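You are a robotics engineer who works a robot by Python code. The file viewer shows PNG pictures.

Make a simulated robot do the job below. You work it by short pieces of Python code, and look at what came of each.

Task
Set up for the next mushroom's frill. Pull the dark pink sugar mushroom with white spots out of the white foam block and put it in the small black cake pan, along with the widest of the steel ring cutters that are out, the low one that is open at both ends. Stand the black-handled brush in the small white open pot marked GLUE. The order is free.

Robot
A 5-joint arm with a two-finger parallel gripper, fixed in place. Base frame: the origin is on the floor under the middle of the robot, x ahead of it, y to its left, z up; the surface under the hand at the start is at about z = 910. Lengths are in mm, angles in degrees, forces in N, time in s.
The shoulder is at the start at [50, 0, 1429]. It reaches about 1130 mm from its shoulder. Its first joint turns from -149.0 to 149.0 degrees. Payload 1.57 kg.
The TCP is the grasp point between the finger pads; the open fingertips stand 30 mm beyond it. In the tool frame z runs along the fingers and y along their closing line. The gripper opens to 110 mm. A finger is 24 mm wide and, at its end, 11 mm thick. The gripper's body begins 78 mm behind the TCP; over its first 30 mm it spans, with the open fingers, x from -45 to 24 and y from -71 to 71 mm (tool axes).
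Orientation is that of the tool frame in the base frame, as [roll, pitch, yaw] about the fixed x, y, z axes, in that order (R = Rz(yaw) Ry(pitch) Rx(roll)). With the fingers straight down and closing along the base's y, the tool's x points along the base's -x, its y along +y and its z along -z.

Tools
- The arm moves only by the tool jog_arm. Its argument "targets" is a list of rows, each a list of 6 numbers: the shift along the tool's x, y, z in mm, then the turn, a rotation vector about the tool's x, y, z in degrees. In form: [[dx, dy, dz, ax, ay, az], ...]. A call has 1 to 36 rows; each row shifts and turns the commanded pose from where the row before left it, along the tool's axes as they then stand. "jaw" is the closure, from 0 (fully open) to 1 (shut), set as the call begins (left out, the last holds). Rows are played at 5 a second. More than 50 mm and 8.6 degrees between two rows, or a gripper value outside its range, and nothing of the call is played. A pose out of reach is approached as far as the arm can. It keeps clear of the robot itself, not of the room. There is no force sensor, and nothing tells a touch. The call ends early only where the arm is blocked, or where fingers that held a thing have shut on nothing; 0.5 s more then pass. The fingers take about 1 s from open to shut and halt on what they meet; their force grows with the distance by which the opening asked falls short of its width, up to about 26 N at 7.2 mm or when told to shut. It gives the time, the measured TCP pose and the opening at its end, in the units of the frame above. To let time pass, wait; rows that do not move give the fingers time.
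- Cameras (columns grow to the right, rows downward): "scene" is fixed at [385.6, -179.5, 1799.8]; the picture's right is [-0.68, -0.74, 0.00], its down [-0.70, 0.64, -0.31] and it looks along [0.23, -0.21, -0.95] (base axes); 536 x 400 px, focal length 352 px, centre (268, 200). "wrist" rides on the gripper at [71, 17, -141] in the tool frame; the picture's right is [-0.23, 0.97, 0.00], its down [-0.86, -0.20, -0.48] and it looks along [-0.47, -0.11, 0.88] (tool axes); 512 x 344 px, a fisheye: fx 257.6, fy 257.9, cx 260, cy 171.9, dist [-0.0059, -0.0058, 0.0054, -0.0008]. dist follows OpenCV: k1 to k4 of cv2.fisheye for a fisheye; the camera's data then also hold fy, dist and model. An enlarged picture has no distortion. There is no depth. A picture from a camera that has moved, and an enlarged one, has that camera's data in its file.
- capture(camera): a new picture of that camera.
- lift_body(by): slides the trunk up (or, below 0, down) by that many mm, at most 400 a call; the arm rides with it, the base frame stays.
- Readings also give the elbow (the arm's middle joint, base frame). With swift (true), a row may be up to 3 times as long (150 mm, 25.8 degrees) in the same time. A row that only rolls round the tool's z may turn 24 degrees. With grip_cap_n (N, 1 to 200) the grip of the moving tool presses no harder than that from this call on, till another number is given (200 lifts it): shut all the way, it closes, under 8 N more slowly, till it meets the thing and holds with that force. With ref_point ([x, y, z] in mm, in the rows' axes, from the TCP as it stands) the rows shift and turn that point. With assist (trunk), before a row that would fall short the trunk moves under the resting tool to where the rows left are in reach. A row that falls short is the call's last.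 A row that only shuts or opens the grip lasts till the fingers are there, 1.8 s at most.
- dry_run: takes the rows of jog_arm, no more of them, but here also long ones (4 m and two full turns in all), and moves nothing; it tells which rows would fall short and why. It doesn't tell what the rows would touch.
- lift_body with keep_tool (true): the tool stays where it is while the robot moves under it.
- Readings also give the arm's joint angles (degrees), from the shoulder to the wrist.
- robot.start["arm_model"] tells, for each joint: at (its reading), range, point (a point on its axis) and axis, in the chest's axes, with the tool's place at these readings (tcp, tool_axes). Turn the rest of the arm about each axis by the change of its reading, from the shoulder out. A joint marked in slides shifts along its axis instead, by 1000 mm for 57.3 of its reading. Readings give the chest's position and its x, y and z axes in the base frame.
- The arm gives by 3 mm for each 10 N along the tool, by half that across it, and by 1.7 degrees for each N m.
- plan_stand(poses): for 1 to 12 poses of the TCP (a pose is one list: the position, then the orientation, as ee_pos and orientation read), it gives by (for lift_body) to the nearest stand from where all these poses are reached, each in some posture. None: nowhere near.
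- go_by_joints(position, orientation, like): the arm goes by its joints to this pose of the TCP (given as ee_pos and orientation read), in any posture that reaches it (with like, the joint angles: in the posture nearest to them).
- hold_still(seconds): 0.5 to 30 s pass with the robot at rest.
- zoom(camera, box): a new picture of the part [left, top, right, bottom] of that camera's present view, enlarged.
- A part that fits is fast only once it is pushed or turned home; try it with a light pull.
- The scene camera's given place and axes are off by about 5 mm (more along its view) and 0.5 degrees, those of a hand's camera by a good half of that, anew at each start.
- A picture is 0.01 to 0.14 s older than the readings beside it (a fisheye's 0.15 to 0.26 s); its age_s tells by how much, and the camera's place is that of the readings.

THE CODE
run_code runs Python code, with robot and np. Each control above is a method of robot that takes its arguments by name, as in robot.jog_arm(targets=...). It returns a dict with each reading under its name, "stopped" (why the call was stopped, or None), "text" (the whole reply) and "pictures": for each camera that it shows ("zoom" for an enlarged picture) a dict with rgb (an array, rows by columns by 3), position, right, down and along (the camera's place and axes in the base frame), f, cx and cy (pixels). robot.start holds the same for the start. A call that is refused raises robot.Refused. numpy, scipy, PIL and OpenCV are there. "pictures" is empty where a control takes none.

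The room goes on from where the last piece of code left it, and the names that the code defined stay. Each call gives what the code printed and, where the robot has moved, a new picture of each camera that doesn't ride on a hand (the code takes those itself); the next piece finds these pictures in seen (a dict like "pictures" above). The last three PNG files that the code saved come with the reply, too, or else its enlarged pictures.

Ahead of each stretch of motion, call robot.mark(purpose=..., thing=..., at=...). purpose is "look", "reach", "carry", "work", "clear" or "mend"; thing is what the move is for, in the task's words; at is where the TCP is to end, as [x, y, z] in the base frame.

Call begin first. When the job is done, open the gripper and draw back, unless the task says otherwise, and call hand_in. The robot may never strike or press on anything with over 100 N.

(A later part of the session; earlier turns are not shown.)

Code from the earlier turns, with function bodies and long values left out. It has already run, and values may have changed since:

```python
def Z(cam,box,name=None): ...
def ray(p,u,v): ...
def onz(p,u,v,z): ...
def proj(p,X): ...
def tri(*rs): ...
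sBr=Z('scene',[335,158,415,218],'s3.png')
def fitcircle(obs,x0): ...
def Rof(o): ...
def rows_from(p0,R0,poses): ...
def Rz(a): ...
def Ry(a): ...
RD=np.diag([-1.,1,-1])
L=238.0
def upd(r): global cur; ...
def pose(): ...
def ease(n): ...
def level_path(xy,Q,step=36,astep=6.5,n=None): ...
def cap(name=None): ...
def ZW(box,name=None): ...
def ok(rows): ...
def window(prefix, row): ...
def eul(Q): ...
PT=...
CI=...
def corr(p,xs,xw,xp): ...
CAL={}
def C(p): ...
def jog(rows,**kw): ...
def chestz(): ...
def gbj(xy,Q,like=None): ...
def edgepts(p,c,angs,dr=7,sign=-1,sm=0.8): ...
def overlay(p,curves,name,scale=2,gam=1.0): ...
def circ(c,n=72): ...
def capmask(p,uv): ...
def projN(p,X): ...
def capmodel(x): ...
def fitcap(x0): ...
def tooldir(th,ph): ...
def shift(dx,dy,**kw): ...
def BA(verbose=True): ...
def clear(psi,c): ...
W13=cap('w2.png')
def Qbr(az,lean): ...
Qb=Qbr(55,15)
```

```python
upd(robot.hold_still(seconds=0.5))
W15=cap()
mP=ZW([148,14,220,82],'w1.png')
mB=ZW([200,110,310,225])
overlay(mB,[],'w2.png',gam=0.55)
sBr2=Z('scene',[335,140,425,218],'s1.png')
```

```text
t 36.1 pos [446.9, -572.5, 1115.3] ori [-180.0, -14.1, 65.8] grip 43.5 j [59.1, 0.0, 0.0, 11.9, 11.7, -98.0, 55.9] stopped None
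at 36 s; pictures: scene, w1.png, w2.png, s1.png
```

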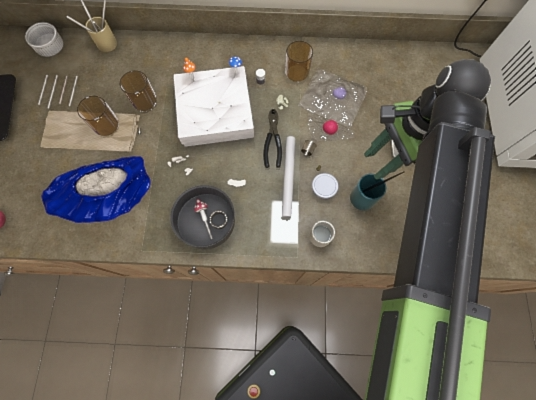

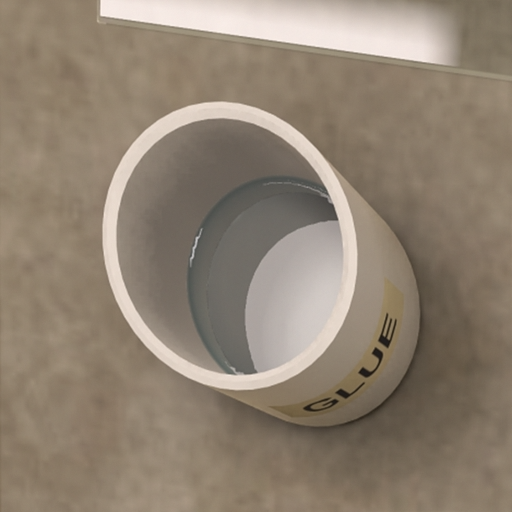

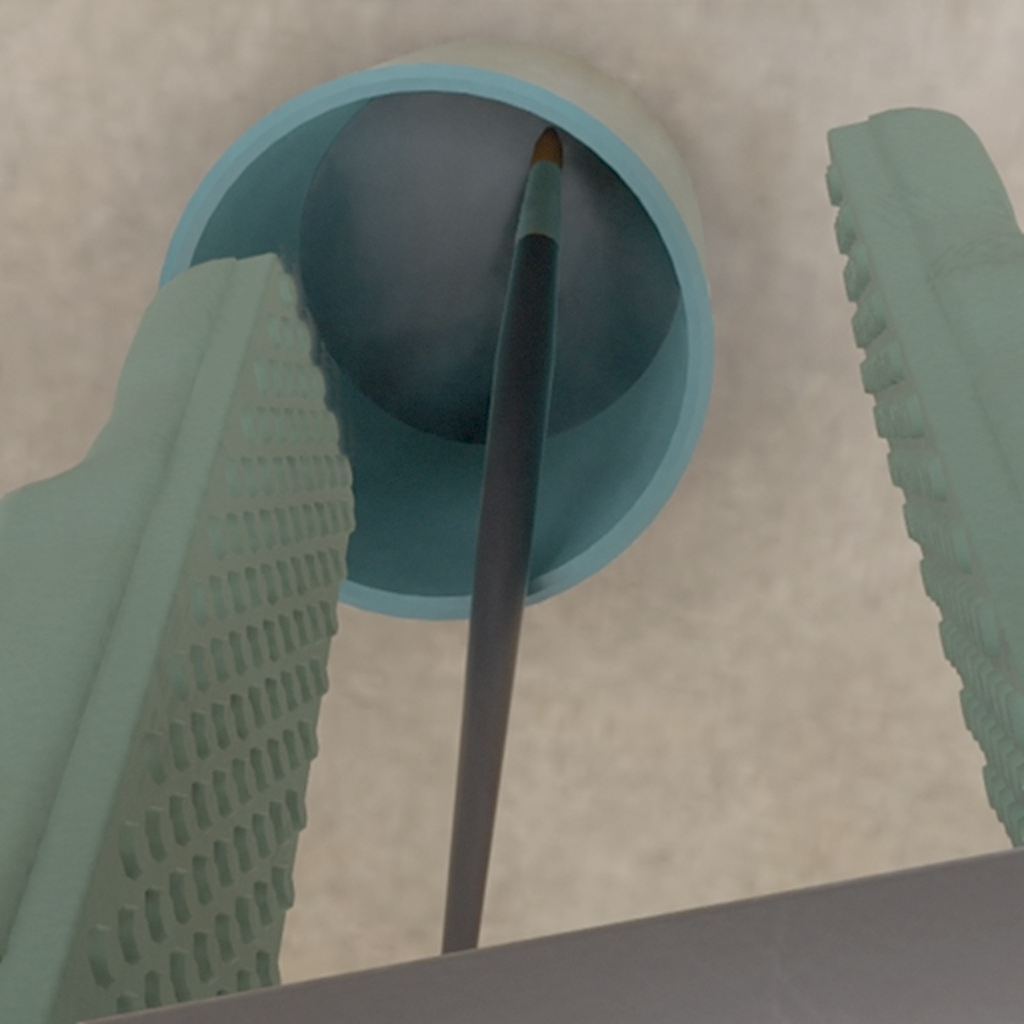

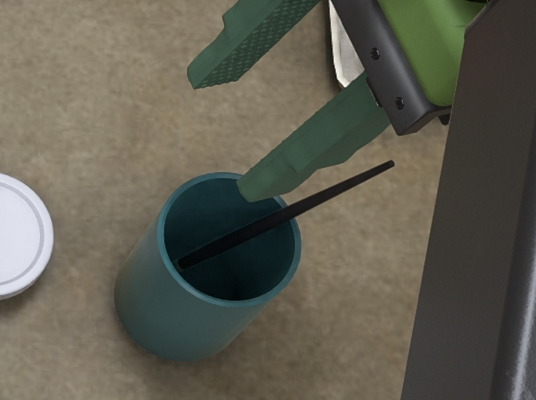

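```python
CI['pot'][0].append((mP,[(222,101),(103,232),(357,260),(238,390),(140,135),(320,357)]))
PT['matc'].append((mP,97,24))
CI['cup']=([(sBr,[(158,185),(344,197),(247,103),(262,279)]),(mB,[(213,31.5),(356.5,170),(222,310),(90,112),(300,56)])],[423,-566,1005,34])
PT['ferrule']=[(sBr,187,224),(mB,268.5,121)]
mT=ZW([300,30,430,135],'o1.png')
BA(False); print({k:CAL[k] for k in ('pot','matc','thing','cup','ferrule','floor')})
def plane(p,a,b):
    o,d1=ray(C(p),*a); d2=ray(C(p),*b)[1]; n=np.cross(d1,d2); return o,n/np.linalg.norm(n)
o1,n1=plane(sBr,(187,224),(463,93)); o2,n2=plane(mB,(268.5,121),(230,474))
db=np.cross(n1,n2); print(np.linalg.norm(db)); db/=np.linalg.norm(db); db*=np.sign(db[2]); print(db.round(3).tolist(),np.degrees(np.arccos(db[2])),np.degrees(np.arctan2(db[1],db[0])))
F=CAL['ferrule']
top,e=tri((F,db),ray(C(sBr),463,93)); print('top',top,e)
tip,e=tri((F,db),ray(C(mB),275,63)); print('tip',tip,e,np.linalg.norm(top-tip))
c=CAL['cup']; Xr=F+db*(c[2]-F[2])/db[2]; print('at rim',Xr,np.linalg.norm(Xr[:2]-c[:2]),np.linalg.norm(tip[:2]-c[:2]))
pc=CAL['pot']
print('inner r',[round(float(np.linalg.norm(onz(C(mP),u,v,pc[2])[:2]-pc[:2])),1) for u,v in ((117,232),(344,260),(222,118),(238,375))])
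for z in (908,911,914,917,920,930,935,940): print(z,[round(float(np.linalg.norm(onz(C(mP),u,v,z)[:2]-pc[:2])),1) for u,v in ((245,320),(280,243),(420,310),(385,398),(188,275),(222,197))])
```

```text
xs [-2.13, 2.42, 4.75, -0.09, 0.53, -0.04] xw [-0.73, -2.85, 1.06, -0.24, -0.05, -0.09] [[-0.3, -0.2, -0.0, -0.0, 0.0, -0.0], [0.5, 0.3, 3.4, -0.0, -0.0, 0.0], [1.1, 1.3, 0.2, 0.1, -0.2, -0.2], [-0.3, -4.3, -0.2, -0.1, 0.0, -0.0], [0.1, -0.1, -0.1, 0.0, -0.0, 0.1], [-0.4, -0.0, 4.6, 0.0, 0.0, 0.0]]
{'pot': array([ 427.9, -409.6,  966. ,   28. ]), 'matc': array([ 427.9, -329.1,  914.3]), 'thing': array([ 565.1, -543.2,  912.7]), 'cup': array([ 424.6, -565.9, 1005.8,   33.9]), 'ferrule': array([ 435. , -566.7,  944.8]), 'floor': array([ 657.4, -218.6,  919. ,   73.2])}
0.4933454892029997
[-0.282, -0.359, 0.89] 27.177241132776235 -128.18786916015563
top [ 396.3 -615.9 1066.6] [0.0, 0.0]
tip [ 444.3 -555.1  915.8] [0.1, 0.1] 169.55968170164942
at rim [ 415.6 -591.4 1005.8] 26.982515674636186 22.44854682761964
inner r [24.8, 25.2, 25.1, 24.9]
908 [20.2, 19.5, 26.2, 25.3, 35.7, 36.5]
911 [19.1, 18.3, 27.0, 26.2, 34.3, 35.0]
914 [18.0, 17.1, 27.7, 27.2, 32.9, 33.6]
917 [17.0, 15.9, 28.5, 28.1, 31.4, 32.1]
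920 [16.0, 14.8, 29.3, 29.1, 30.0, 30.7]
930 [13.0, 11.2, 32.1, 32.3, 25.3, 25.9]
935 [11.9, 9.7, 33.5, 33.9, 23.0, 23.5]
940 [11.2, 8.6, 35.0, 35.5, 20.8, 21.2]
at 36 s; pictures: o1.png
```

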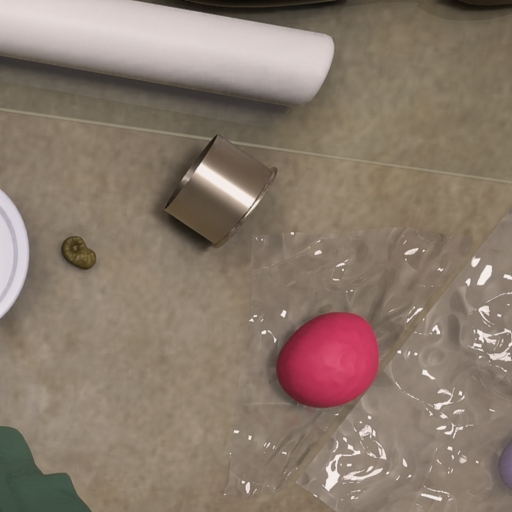

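```python
azb=51.8; Qb=Qbr(azb,10)
Pb=(top-db*42)-Qb@np.array([6,0,30]); print(Pb)
robot.mark(purpose='reach',thing='black-handled brush',at=[float(a) for a in Pb])
gbj(Pb[:2],Qb)
upd(robot.lift_body(by=float(round(Pb[2]-(chestz()+L*Qb[2,2])))))
W16=cap('w1.png'); sBr3=Z('scene',[335,140,425,218],'s1.png')
P,R=pose(); print(R.T@(top-P),R.T@(top-db*42-P),R.T@(tip-P))
```

```text
[ 401.3 -609.6 1057.7]
t 36.9 pos [399.5, -609.6, 1113.1] ori [179.9, -10.2, 51.7] grip 43.5 j [63.2, 0.0, 0.0, 11.4, 9.2, -94.2, 65.4] stopped None
t 38.0 pos [400.6, -610.0, 1057.2] ori [179.9, -9.8, 51.9] grip 43.5 j [63.1, 0.0, 0.0, 11.4, 9.0, -94.1, 65.4] stopped None
[ -5.6   0.3 -10.5] [ 7.   0.2 29.6] [ 45.1   0.2 151.3]
at 38 s; pictures: scene, w1.png, s1.png
```

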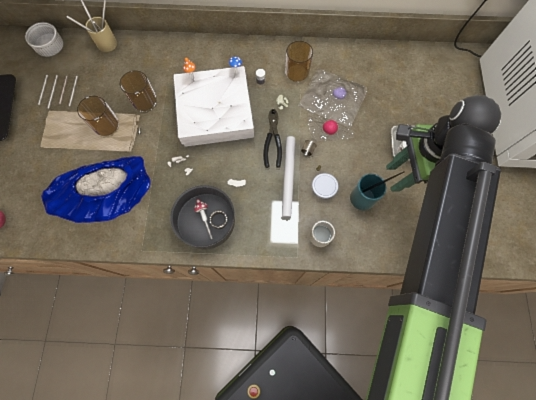

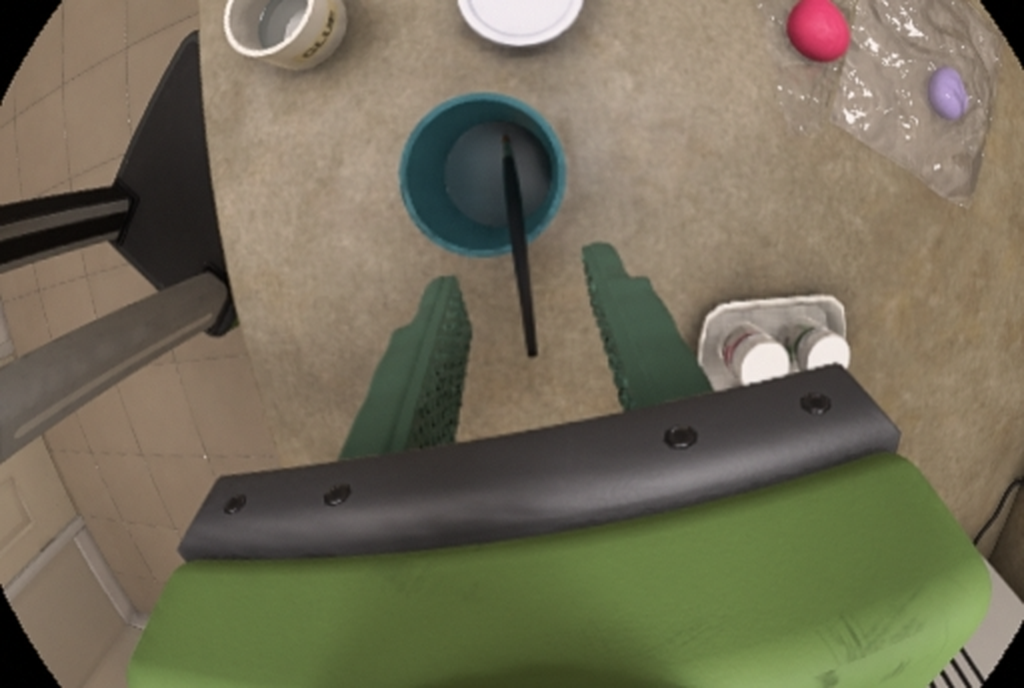

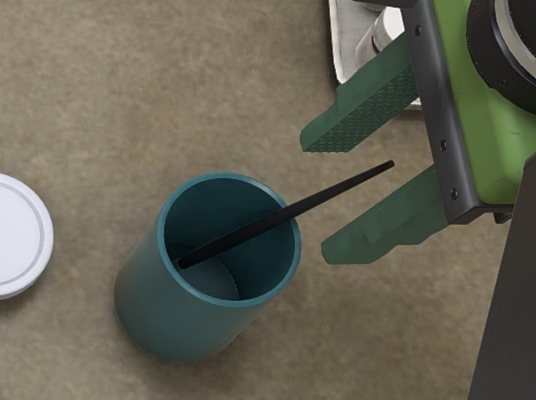

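```python
jog([[0,0,0,0,0,0]]*3,jaw=1,grip_cap_n=15)
nB=ZW([195,45,335,195]); overlay(nB,[[top,tip,F]],'w1.png',gam=0.7); sBr4=Z('scene',[335,140,425,218],'s1.png')
```

```text
t 40.6 pos [400.9, -609.9, 1057.6] ori [179.9, -9.8, 51.9] grip 5.8 j [63.1, 0.0, 0.0, 11.4, 9.0, -94.1, 65.5] stopped None
  ! joints allow a turn about the tool's z of: [100.0, -230.0]
at 41 s; pictures: scene, w1.png, s1.png
```

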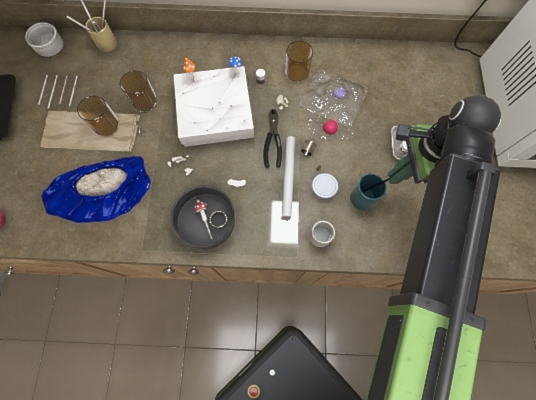

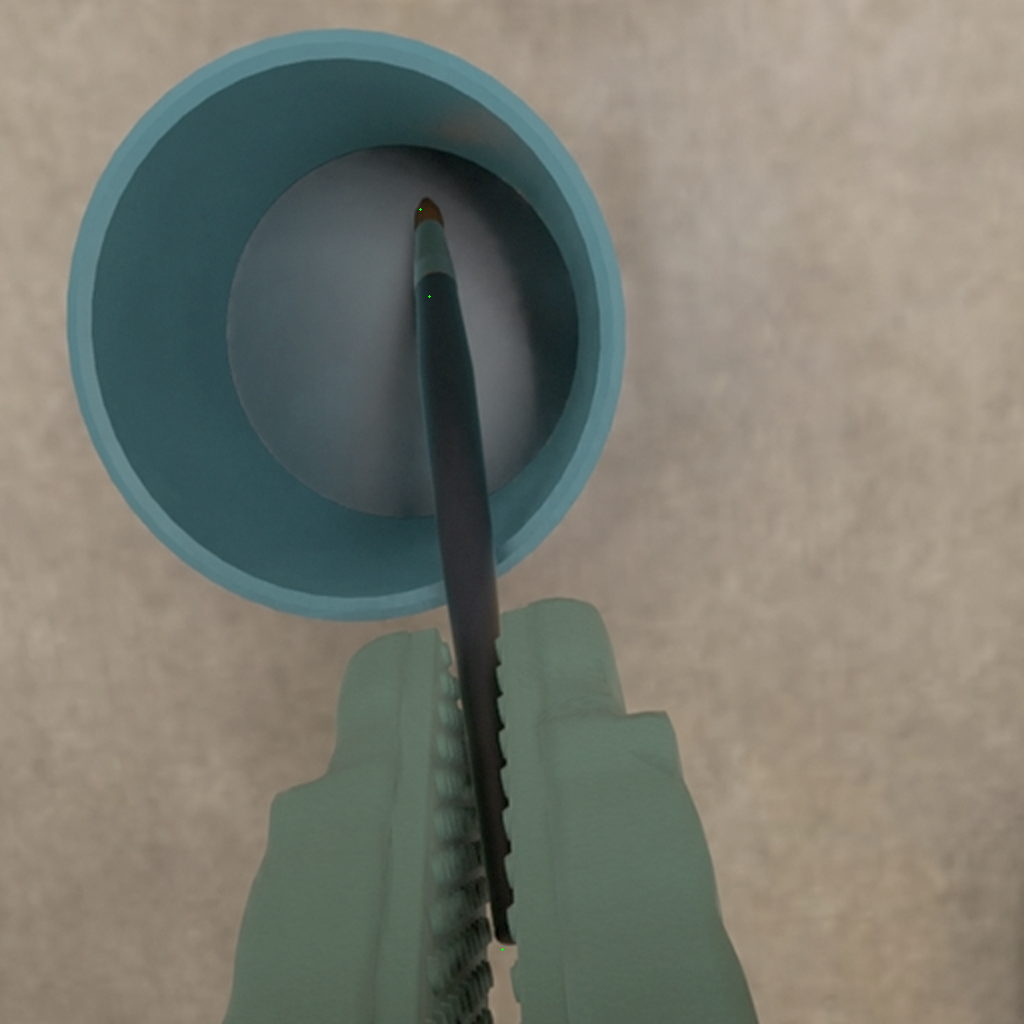

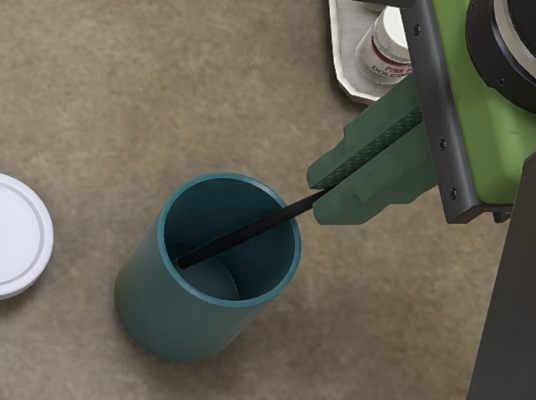

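```python
robot.mark(purpose='carry',thing='black-handled brush',at=[386,-463,1048])
Pgb,Rgb=pose()
upd(robot.lift_body(by=110))
oB=ZW([195,45,335,195]); overlay(oB,[],'w1.png',gam=0.7); sBr5=Z('scene',[360,125,450,200],'s1.png')
```

```text
t 42.3 pos [400.5, -609.3, 1167.2] ori [179.9, -9.8, 51.9] grip 5.8 j [63.1, 0.0, 0.0, 11.4, 9.0, -94.1, 65.4] stopped None
at 42 s; pictures: scene, w1.png, s1.png
```

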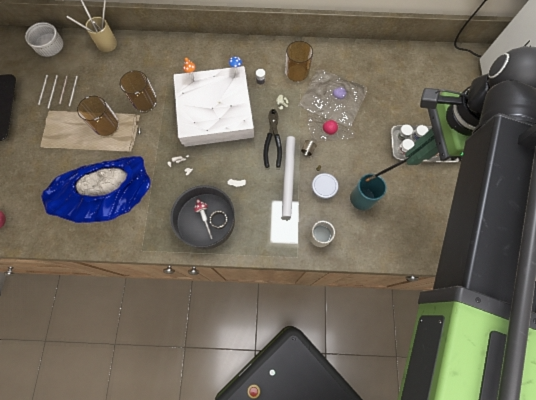

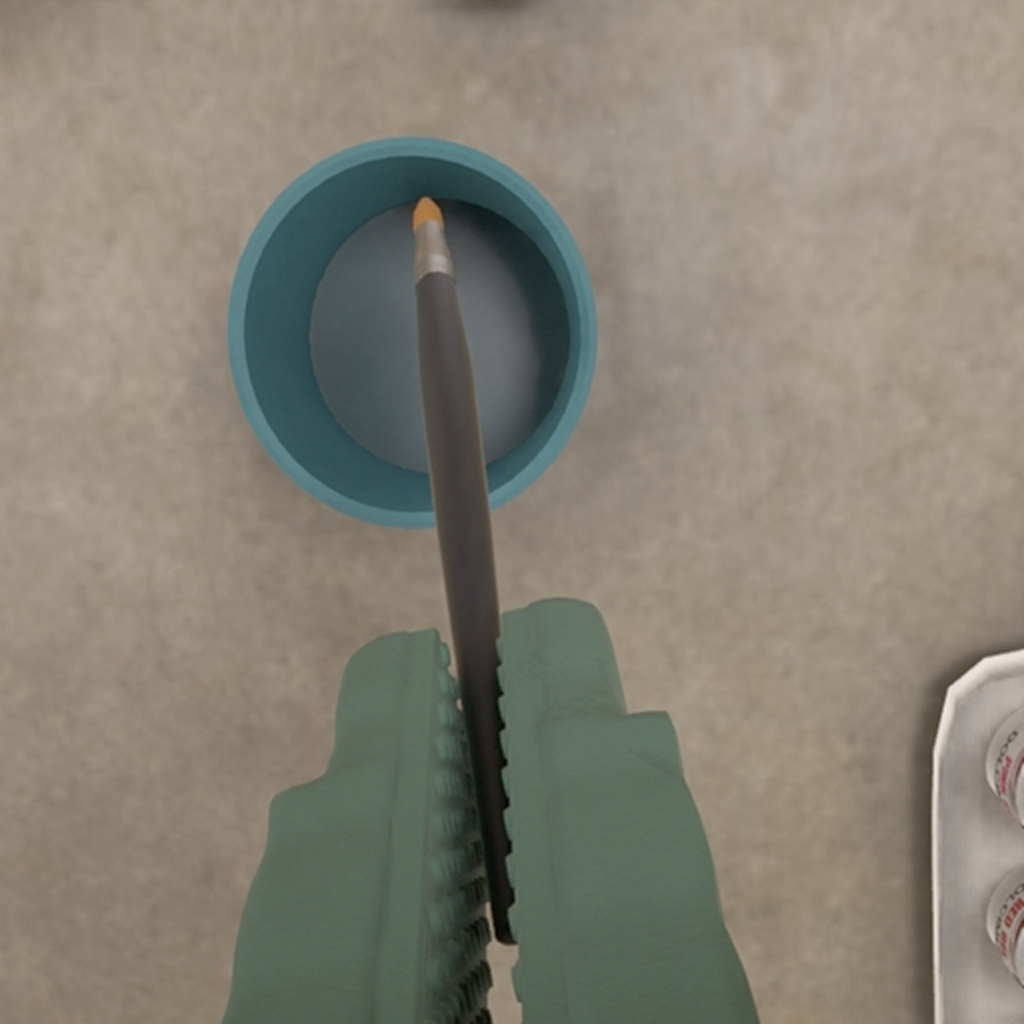

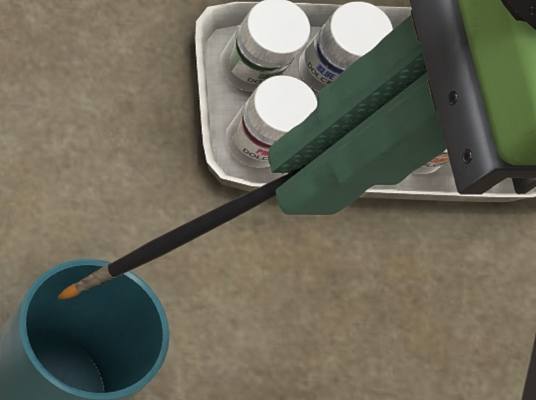

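```python
CI['cup'][0].append((nB,[(172,14),(33.5,156),(313,164),(178,310)]))
PT['ferrule'].append((nB,218,140)); PT['btop']=[(sBr,463,93),(nB,252.5,468)]
BA(False); print({k:CAL[k] for k in ('pot','matc','cup','ferrule','btop')})
P,R=pose()
X,e=tri(ray(C(oB),213.5,98.5),ray(C(sBr5),58,298)); print('tip',X,e,R.T@(X-P)); tt=R.T@(X-P)
X,e=tri(ray(C(oB),218,140),ray(C(sBr5),110,271)); print('ferr',X,e,R.T@(X-P))
X,e=tri(ray(C(nB),213.5,98.5),ray(C(mB),275,63)); print('tip0',X,e,Rgb.T@(X-Pgb))
topt=Rgb.T@(CAL['btop']-Pgb); print(topt,np.linalg.norm(tt-topt),np.degrees(np.arctan2((tt-topt)[0],(tt-topt)[2])))
cc=CAL['cup']
for z in (910,914,918,930,940):
    print(z,[round(float(np.linalg.norm(onz(C(nB),u/2,v/2,z)[:2]-cc[:2])),1) for u,v in ((227,330),(578,330),(403,145),(400,517))],[round(float(np.linalg.norm(onz(C(mB),u/2,v/2,z)[:2]-cc[:2])),1) for u,v in ((300,235),(470,442),(620,405))])
```

```text
xs [-2.3, 2.19, 3.71, -0.09, 0.49, -0.02] xw [-1.0, -2.99, 1.46, -0.23, -0.06, -0.1] [[-0.5, -0.1, 0.1, -0.0, 0.1, 0.0], [0.0, -0.1, -0.1, -0.0, -0.0, -0.0], [0.6, 0.2, 3.6, -0.0, -0.0, 0.0], [1.1, 1.2, 0.2, 0.1, -0.2, -0.2], [-0.3, -4.6, -0.2, -0.1, 0.0, -0.0], [0.1, -0.1, -0.1, 0.0, -0.0, 0.1], [-0.3, 0.1, 4.2, 0.0, 0.0, 0.0]]
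{'pot': array([ 428.4, -409.6,  965.8,   27.9]), 'matc': array([ 428.4, -329.3,  914.1]), 'cup': array([ 425. , -565.9, 1005.4,   33.9]), 'ferrule': array([ 435.8, -566.4,  945.2]), 'btop': array([ 396.8, -615.3, 1067.1])}
tip [ 444.4 -553.8 1027.5] [0.1, 0.1] [ 46.    0.  149.7]
ferr [ 435.4 -565.1 1057.1] [0.1, 0.1] [ 36.8  -0.  118.1]
tip0 [ 445.1 -555.1  917.2] [0.2, 0.2] [ 45.5   0.7 150.4]
[ -5.1   0.1 -10.5] 168.12277930779865 17.676095614756196
910 [32.0, 30.4, 31.2, 31.3] [31.9, 31.8, 32.3]
914 [31.3, 30.3, 30.8, 30.9] [31.3, 30.9, 31.8]
918 [30.5, 30.2, 30.4, 30.4] [30.7, 30.0, 31.3]
930 [28.3, 29.9, 29.2, 29.1] [28.9, 27.4, 29.7]
940 [26.5, 29.7, 28.2, 28.1] [27.5, 25.2, 28.5]
at 42 s; pictures: none, as the robot has not moved
```

```python
tt=np.array([45.8,0.3,150.]); azp=56; Qq=Qbr(azp,17.8); pc=CAL['pot']
tipT=np.array([pc[0]+18.5*np.cos(np.radians(azp)),pc[1]+18.5*np.sin(np.radians(azp)),917.])
Pq=tipT-Qq@tt; print(Pq,tipT)
robot.mark(purpose='carry',thing='black-handled brush',at=[float(a) for a in Pq])
gbj(Pq[:2],Qq)
P,R=pose(); print('tip',P+R@tt)
upd(robot.lift_body(by=float(round(976-(chestz()+L*Qq[2,2]+(Qq@tt)[2])))))
P,R=pose(); print('tip',P+R@tt)
pB=ZW([195,30,335,180]); overlay(pB,[circ(pc),[P+R@tt]],'w1.png',gam=0.9); sP2=Z('scene',[290,190,380,258]); overlay(sP2,[circ(pc),[P+R@tt]],'s1.png')
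```

```text
[ 388.5 -468.3 1045.8] [ 438.8 -394.3  917. ]
t 43.7 pos [387.9, -467.5, 1176.2] ori [179.9, -17.7, 56.2] grip 5.8 j [60.6, 0.0, 0.0, 5.0, 15.9, -97.9, 64.4] stopped None
tip [ 438.  -393.7 1047.2]
t 45.1 pos [388.3, -467.9, 1104.6] ori [-179.9, -17.8, 56.2] grip 5.8 j [60.6, 0.0, 0.0, 5.0, 16.1, -97.9, 64.3] stopped None
tip [ 438.1 -393.6  975.8]
at 45 s; pictures: scene, w1.png, s1.png
```

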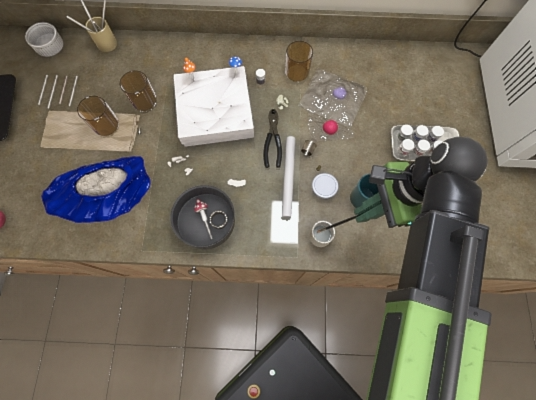

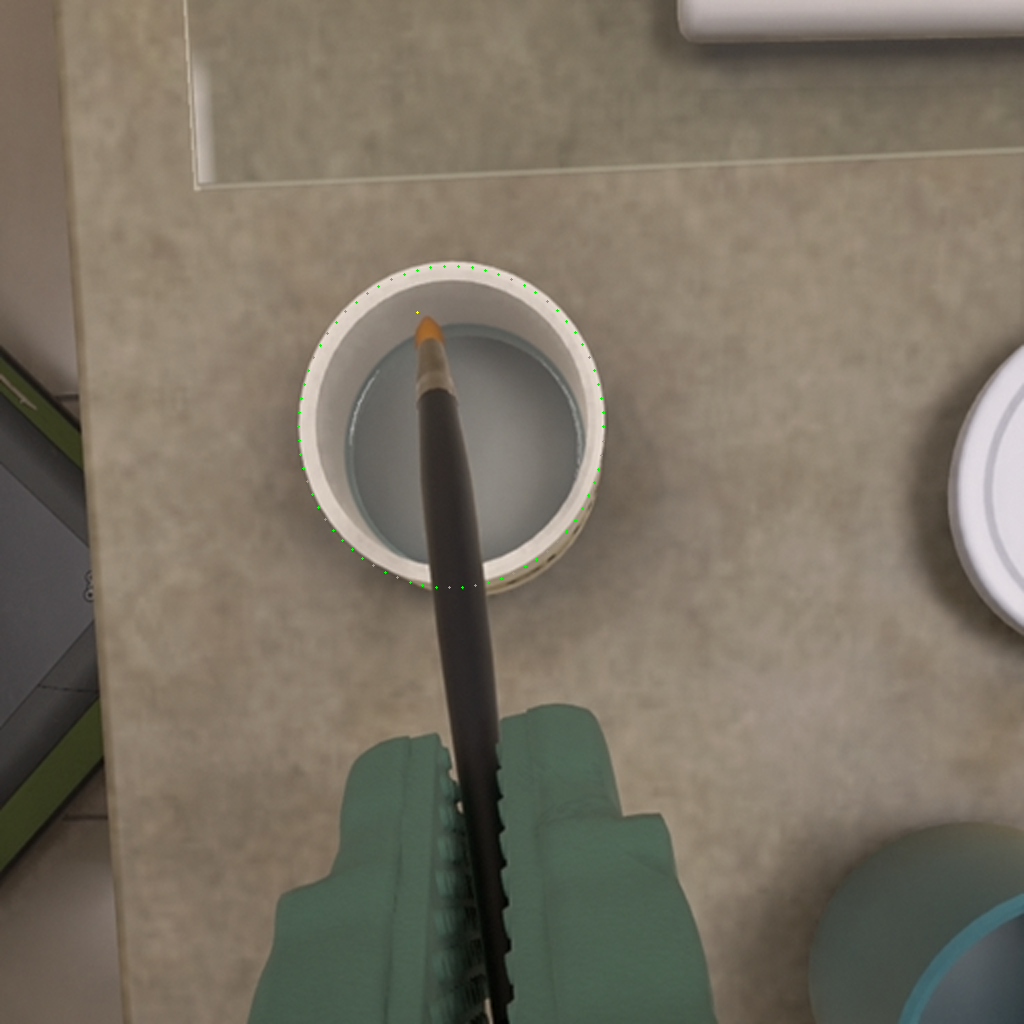

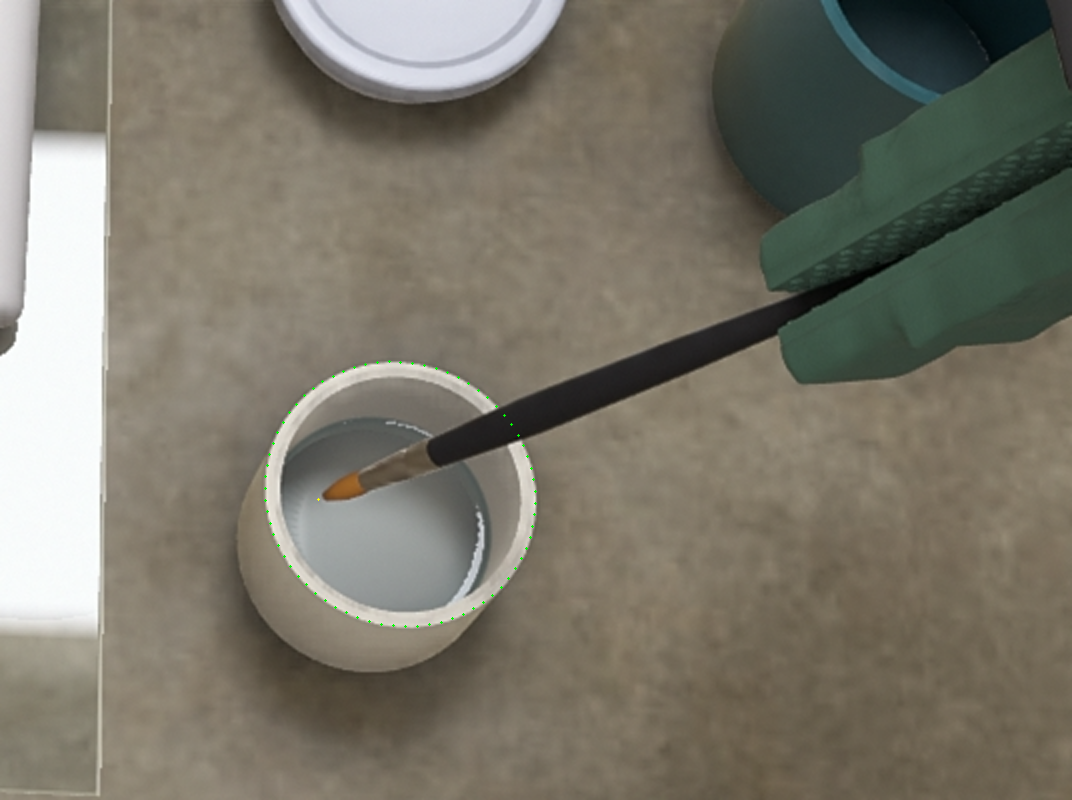

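```python
upd(robot.lift_body(by=-59))
P,R=pose(); print('tip',P+R@tt)
qB=ZW([195,30,335,180]); overlay(qB,[],'w1.png',scale=1); sP3=Z('scene',[290,190,380,258]); overlay(sP3,[],'s1.png')
```

```text
t 46.2 pos [386.8, -470.0, 1045.2] ori [179.9, -18.1, 56.2] grip 5.9 j [60.8, 0.0, 0.0, 5.0, 16.3, -98.0, 64.2] stopped None
tip [ 437.4 -395.4  916.9]
at 46 s; pictures: scene, w1.png, s1.png
```

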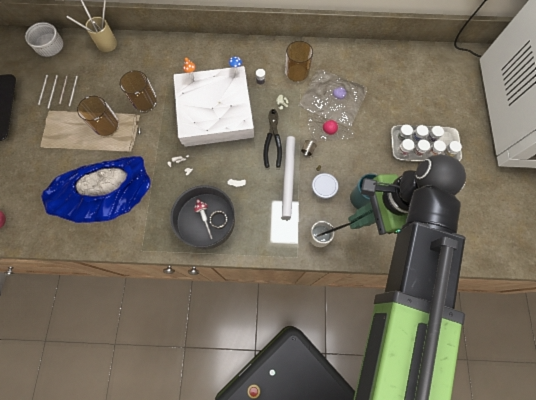

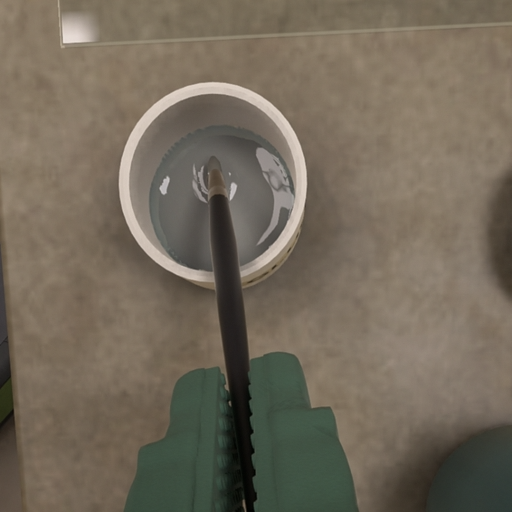

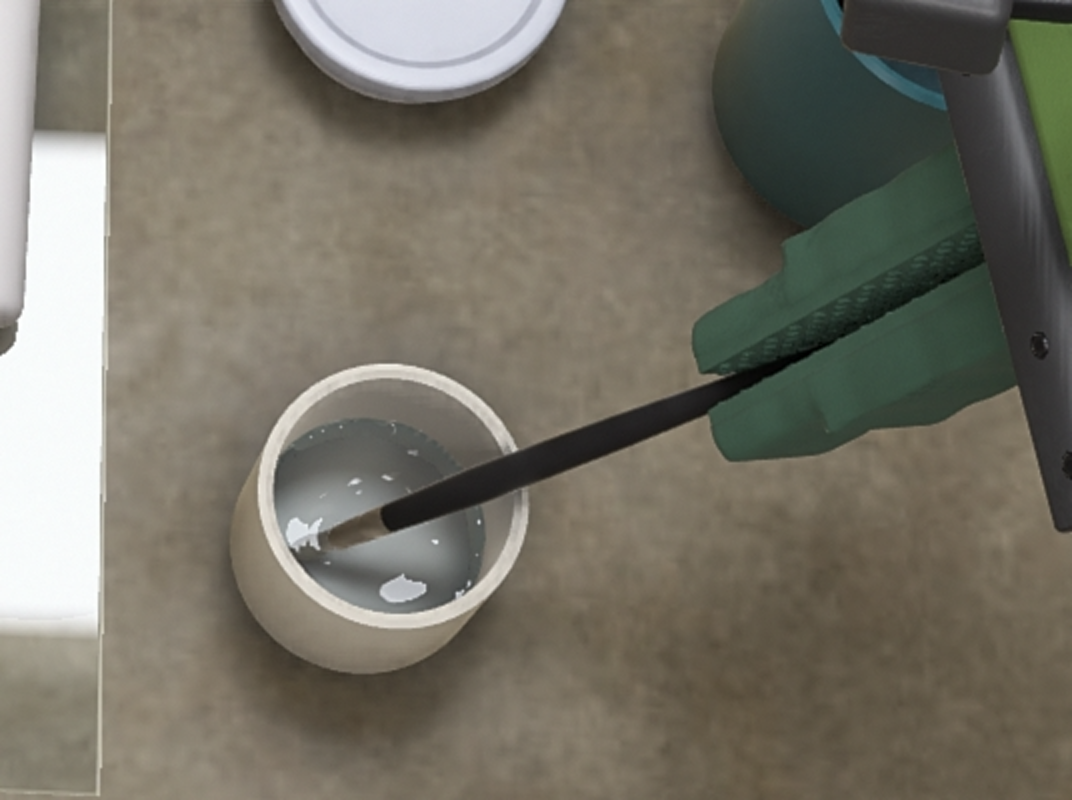

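```python
robot.mark(purpose='clear',thing='black-handled brush',at=[388,-469,1150])
jog([[0,0,0,0,0,0]]*4,jaw=0.6)
rB=ZW([180,30,350,215]); overlay(rB,[],'w1.png',scale=1); sP4=Z('scene',[290,190,380,258]); overlay(sP4,[],'s1.png')
```

```text
t 47.8 pos [389.0, -468.7, 1044.4] ori [-179.9, -18.0, 56.3] grip 43.6 j [60.7, 0.0, 0.0, 5.0, 16.2, -98.0, 64.3] stopped None
  ! joints allow a turn about the tool's z of: [100.0, -230.0]
at 48 s; pictures: scene, w1.png, s1.png
```

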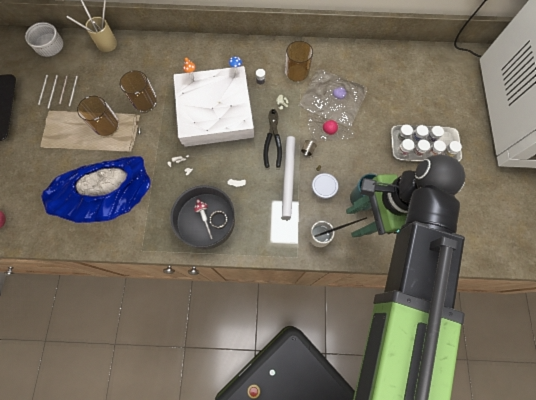

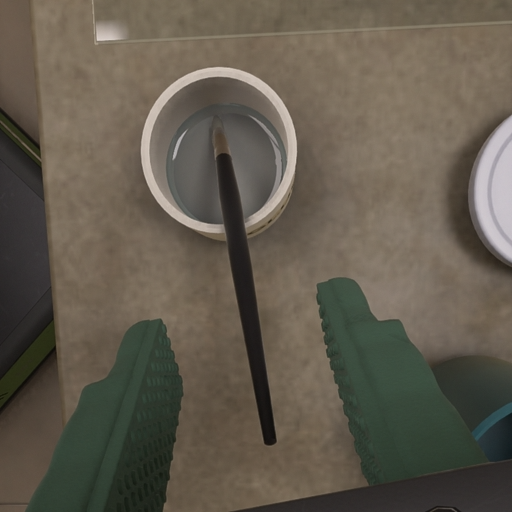

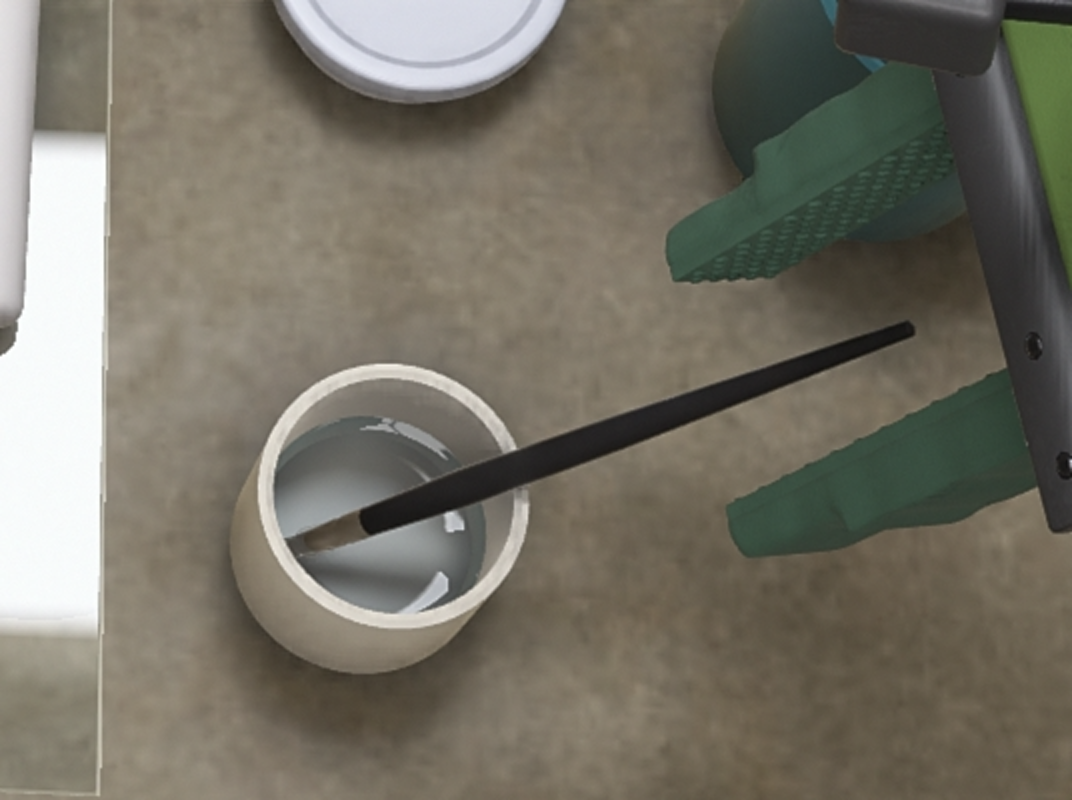

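```python
X,e=tri(ray(C(rB),269.5,441),ray(C(sP4),455,164.5)); print('top',X,e)
X2,e=tri(ray(C(rB),223.5,156),ray(C(sP4),182,261)); print('ferrule',X2,e); d=(X-X2)/np.linalg.norm(X-X2); print(np.degrees(np.arccos(d[2])),X-168*d)
upd(robot.lift_body(by=130))
upd(robot.hold_still(seconds=1.0))
sP5=Z('scene',[290,190,380,258]); overlay(sP5,[],'s1.png')
Z('scene',[150,40,330,255],'s2.png'); cap('w1.png')
```

```text
top [ 381.4 -482.6 1041.6] [0.6, 0.6]
ferrule [ 431.2 -405.7  943.7] [1.0, 1.0]
43.106271164980804 [ 443.7 -386.2  919. ]
t 49.8 pos [388.9, -467.3, 1175.5] ori [180.0, -17.9, 56.2] grip 43.6 j [60.6, 0.0, 0.0, 5.0, 16.1, -98.0, 64.3] stopped None
t 50.8 pos [388.9, -467.4, 1175.2] ori [-180.0, -18.0, 56.2] grip 43.6 j [60.6, 0.0, 0.0, 5.0, 16.2, -98.0, 64.3] stopped None
at 51 s; pictures: scene, s1.png, s2.png, w1.png
```

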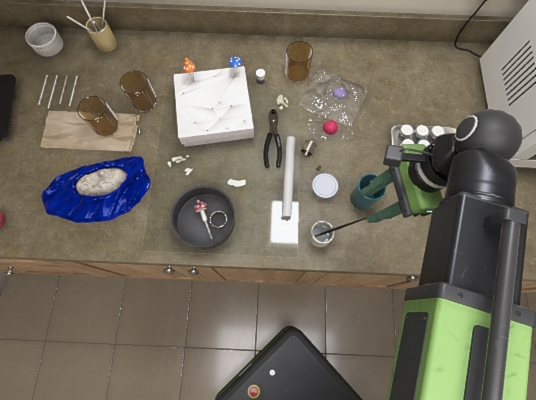

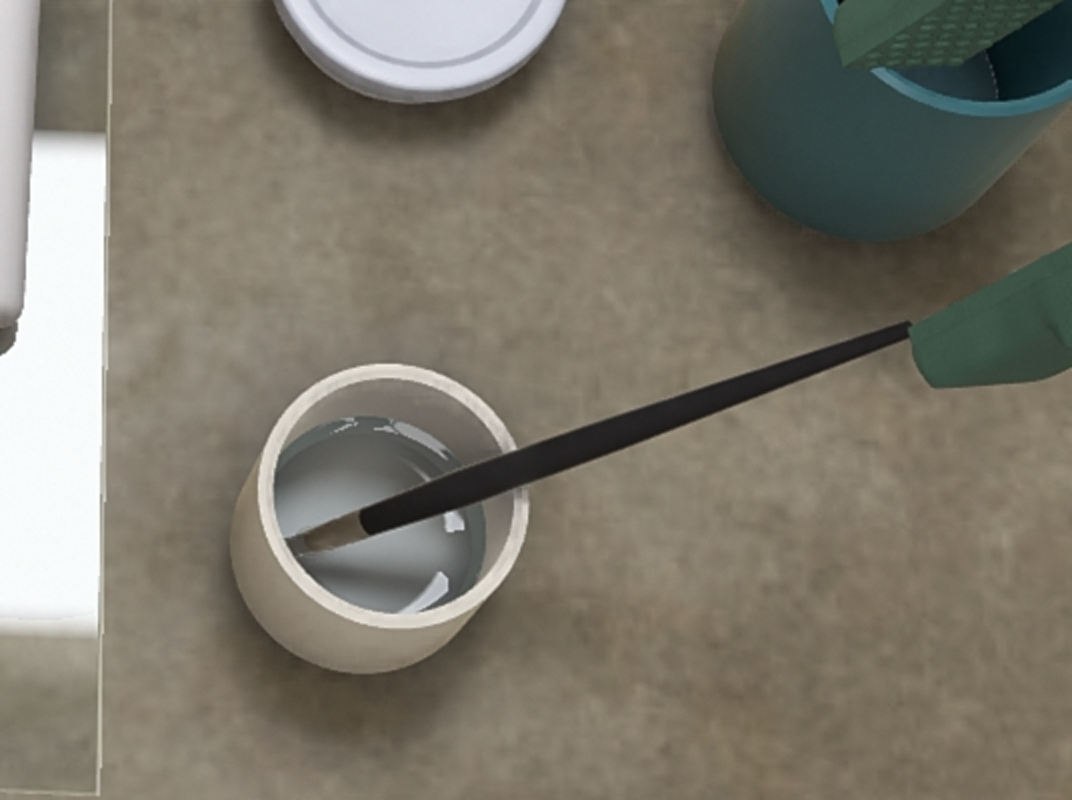

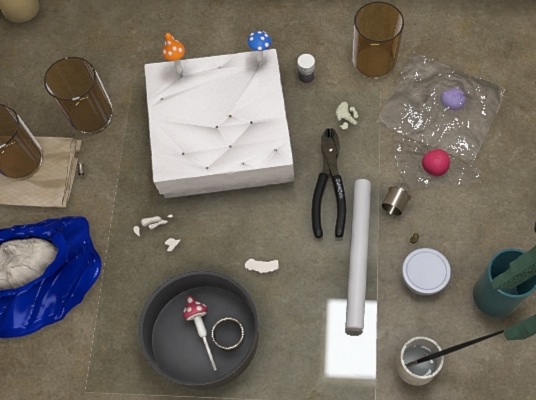

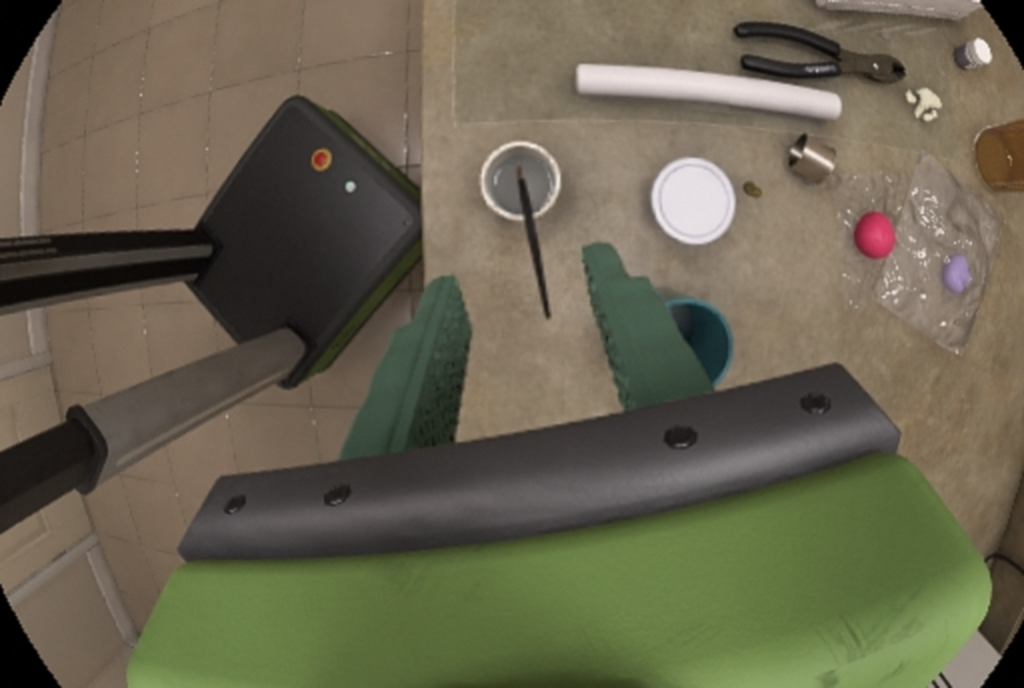

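Request:
hand_in()

```text
Handed in.
```

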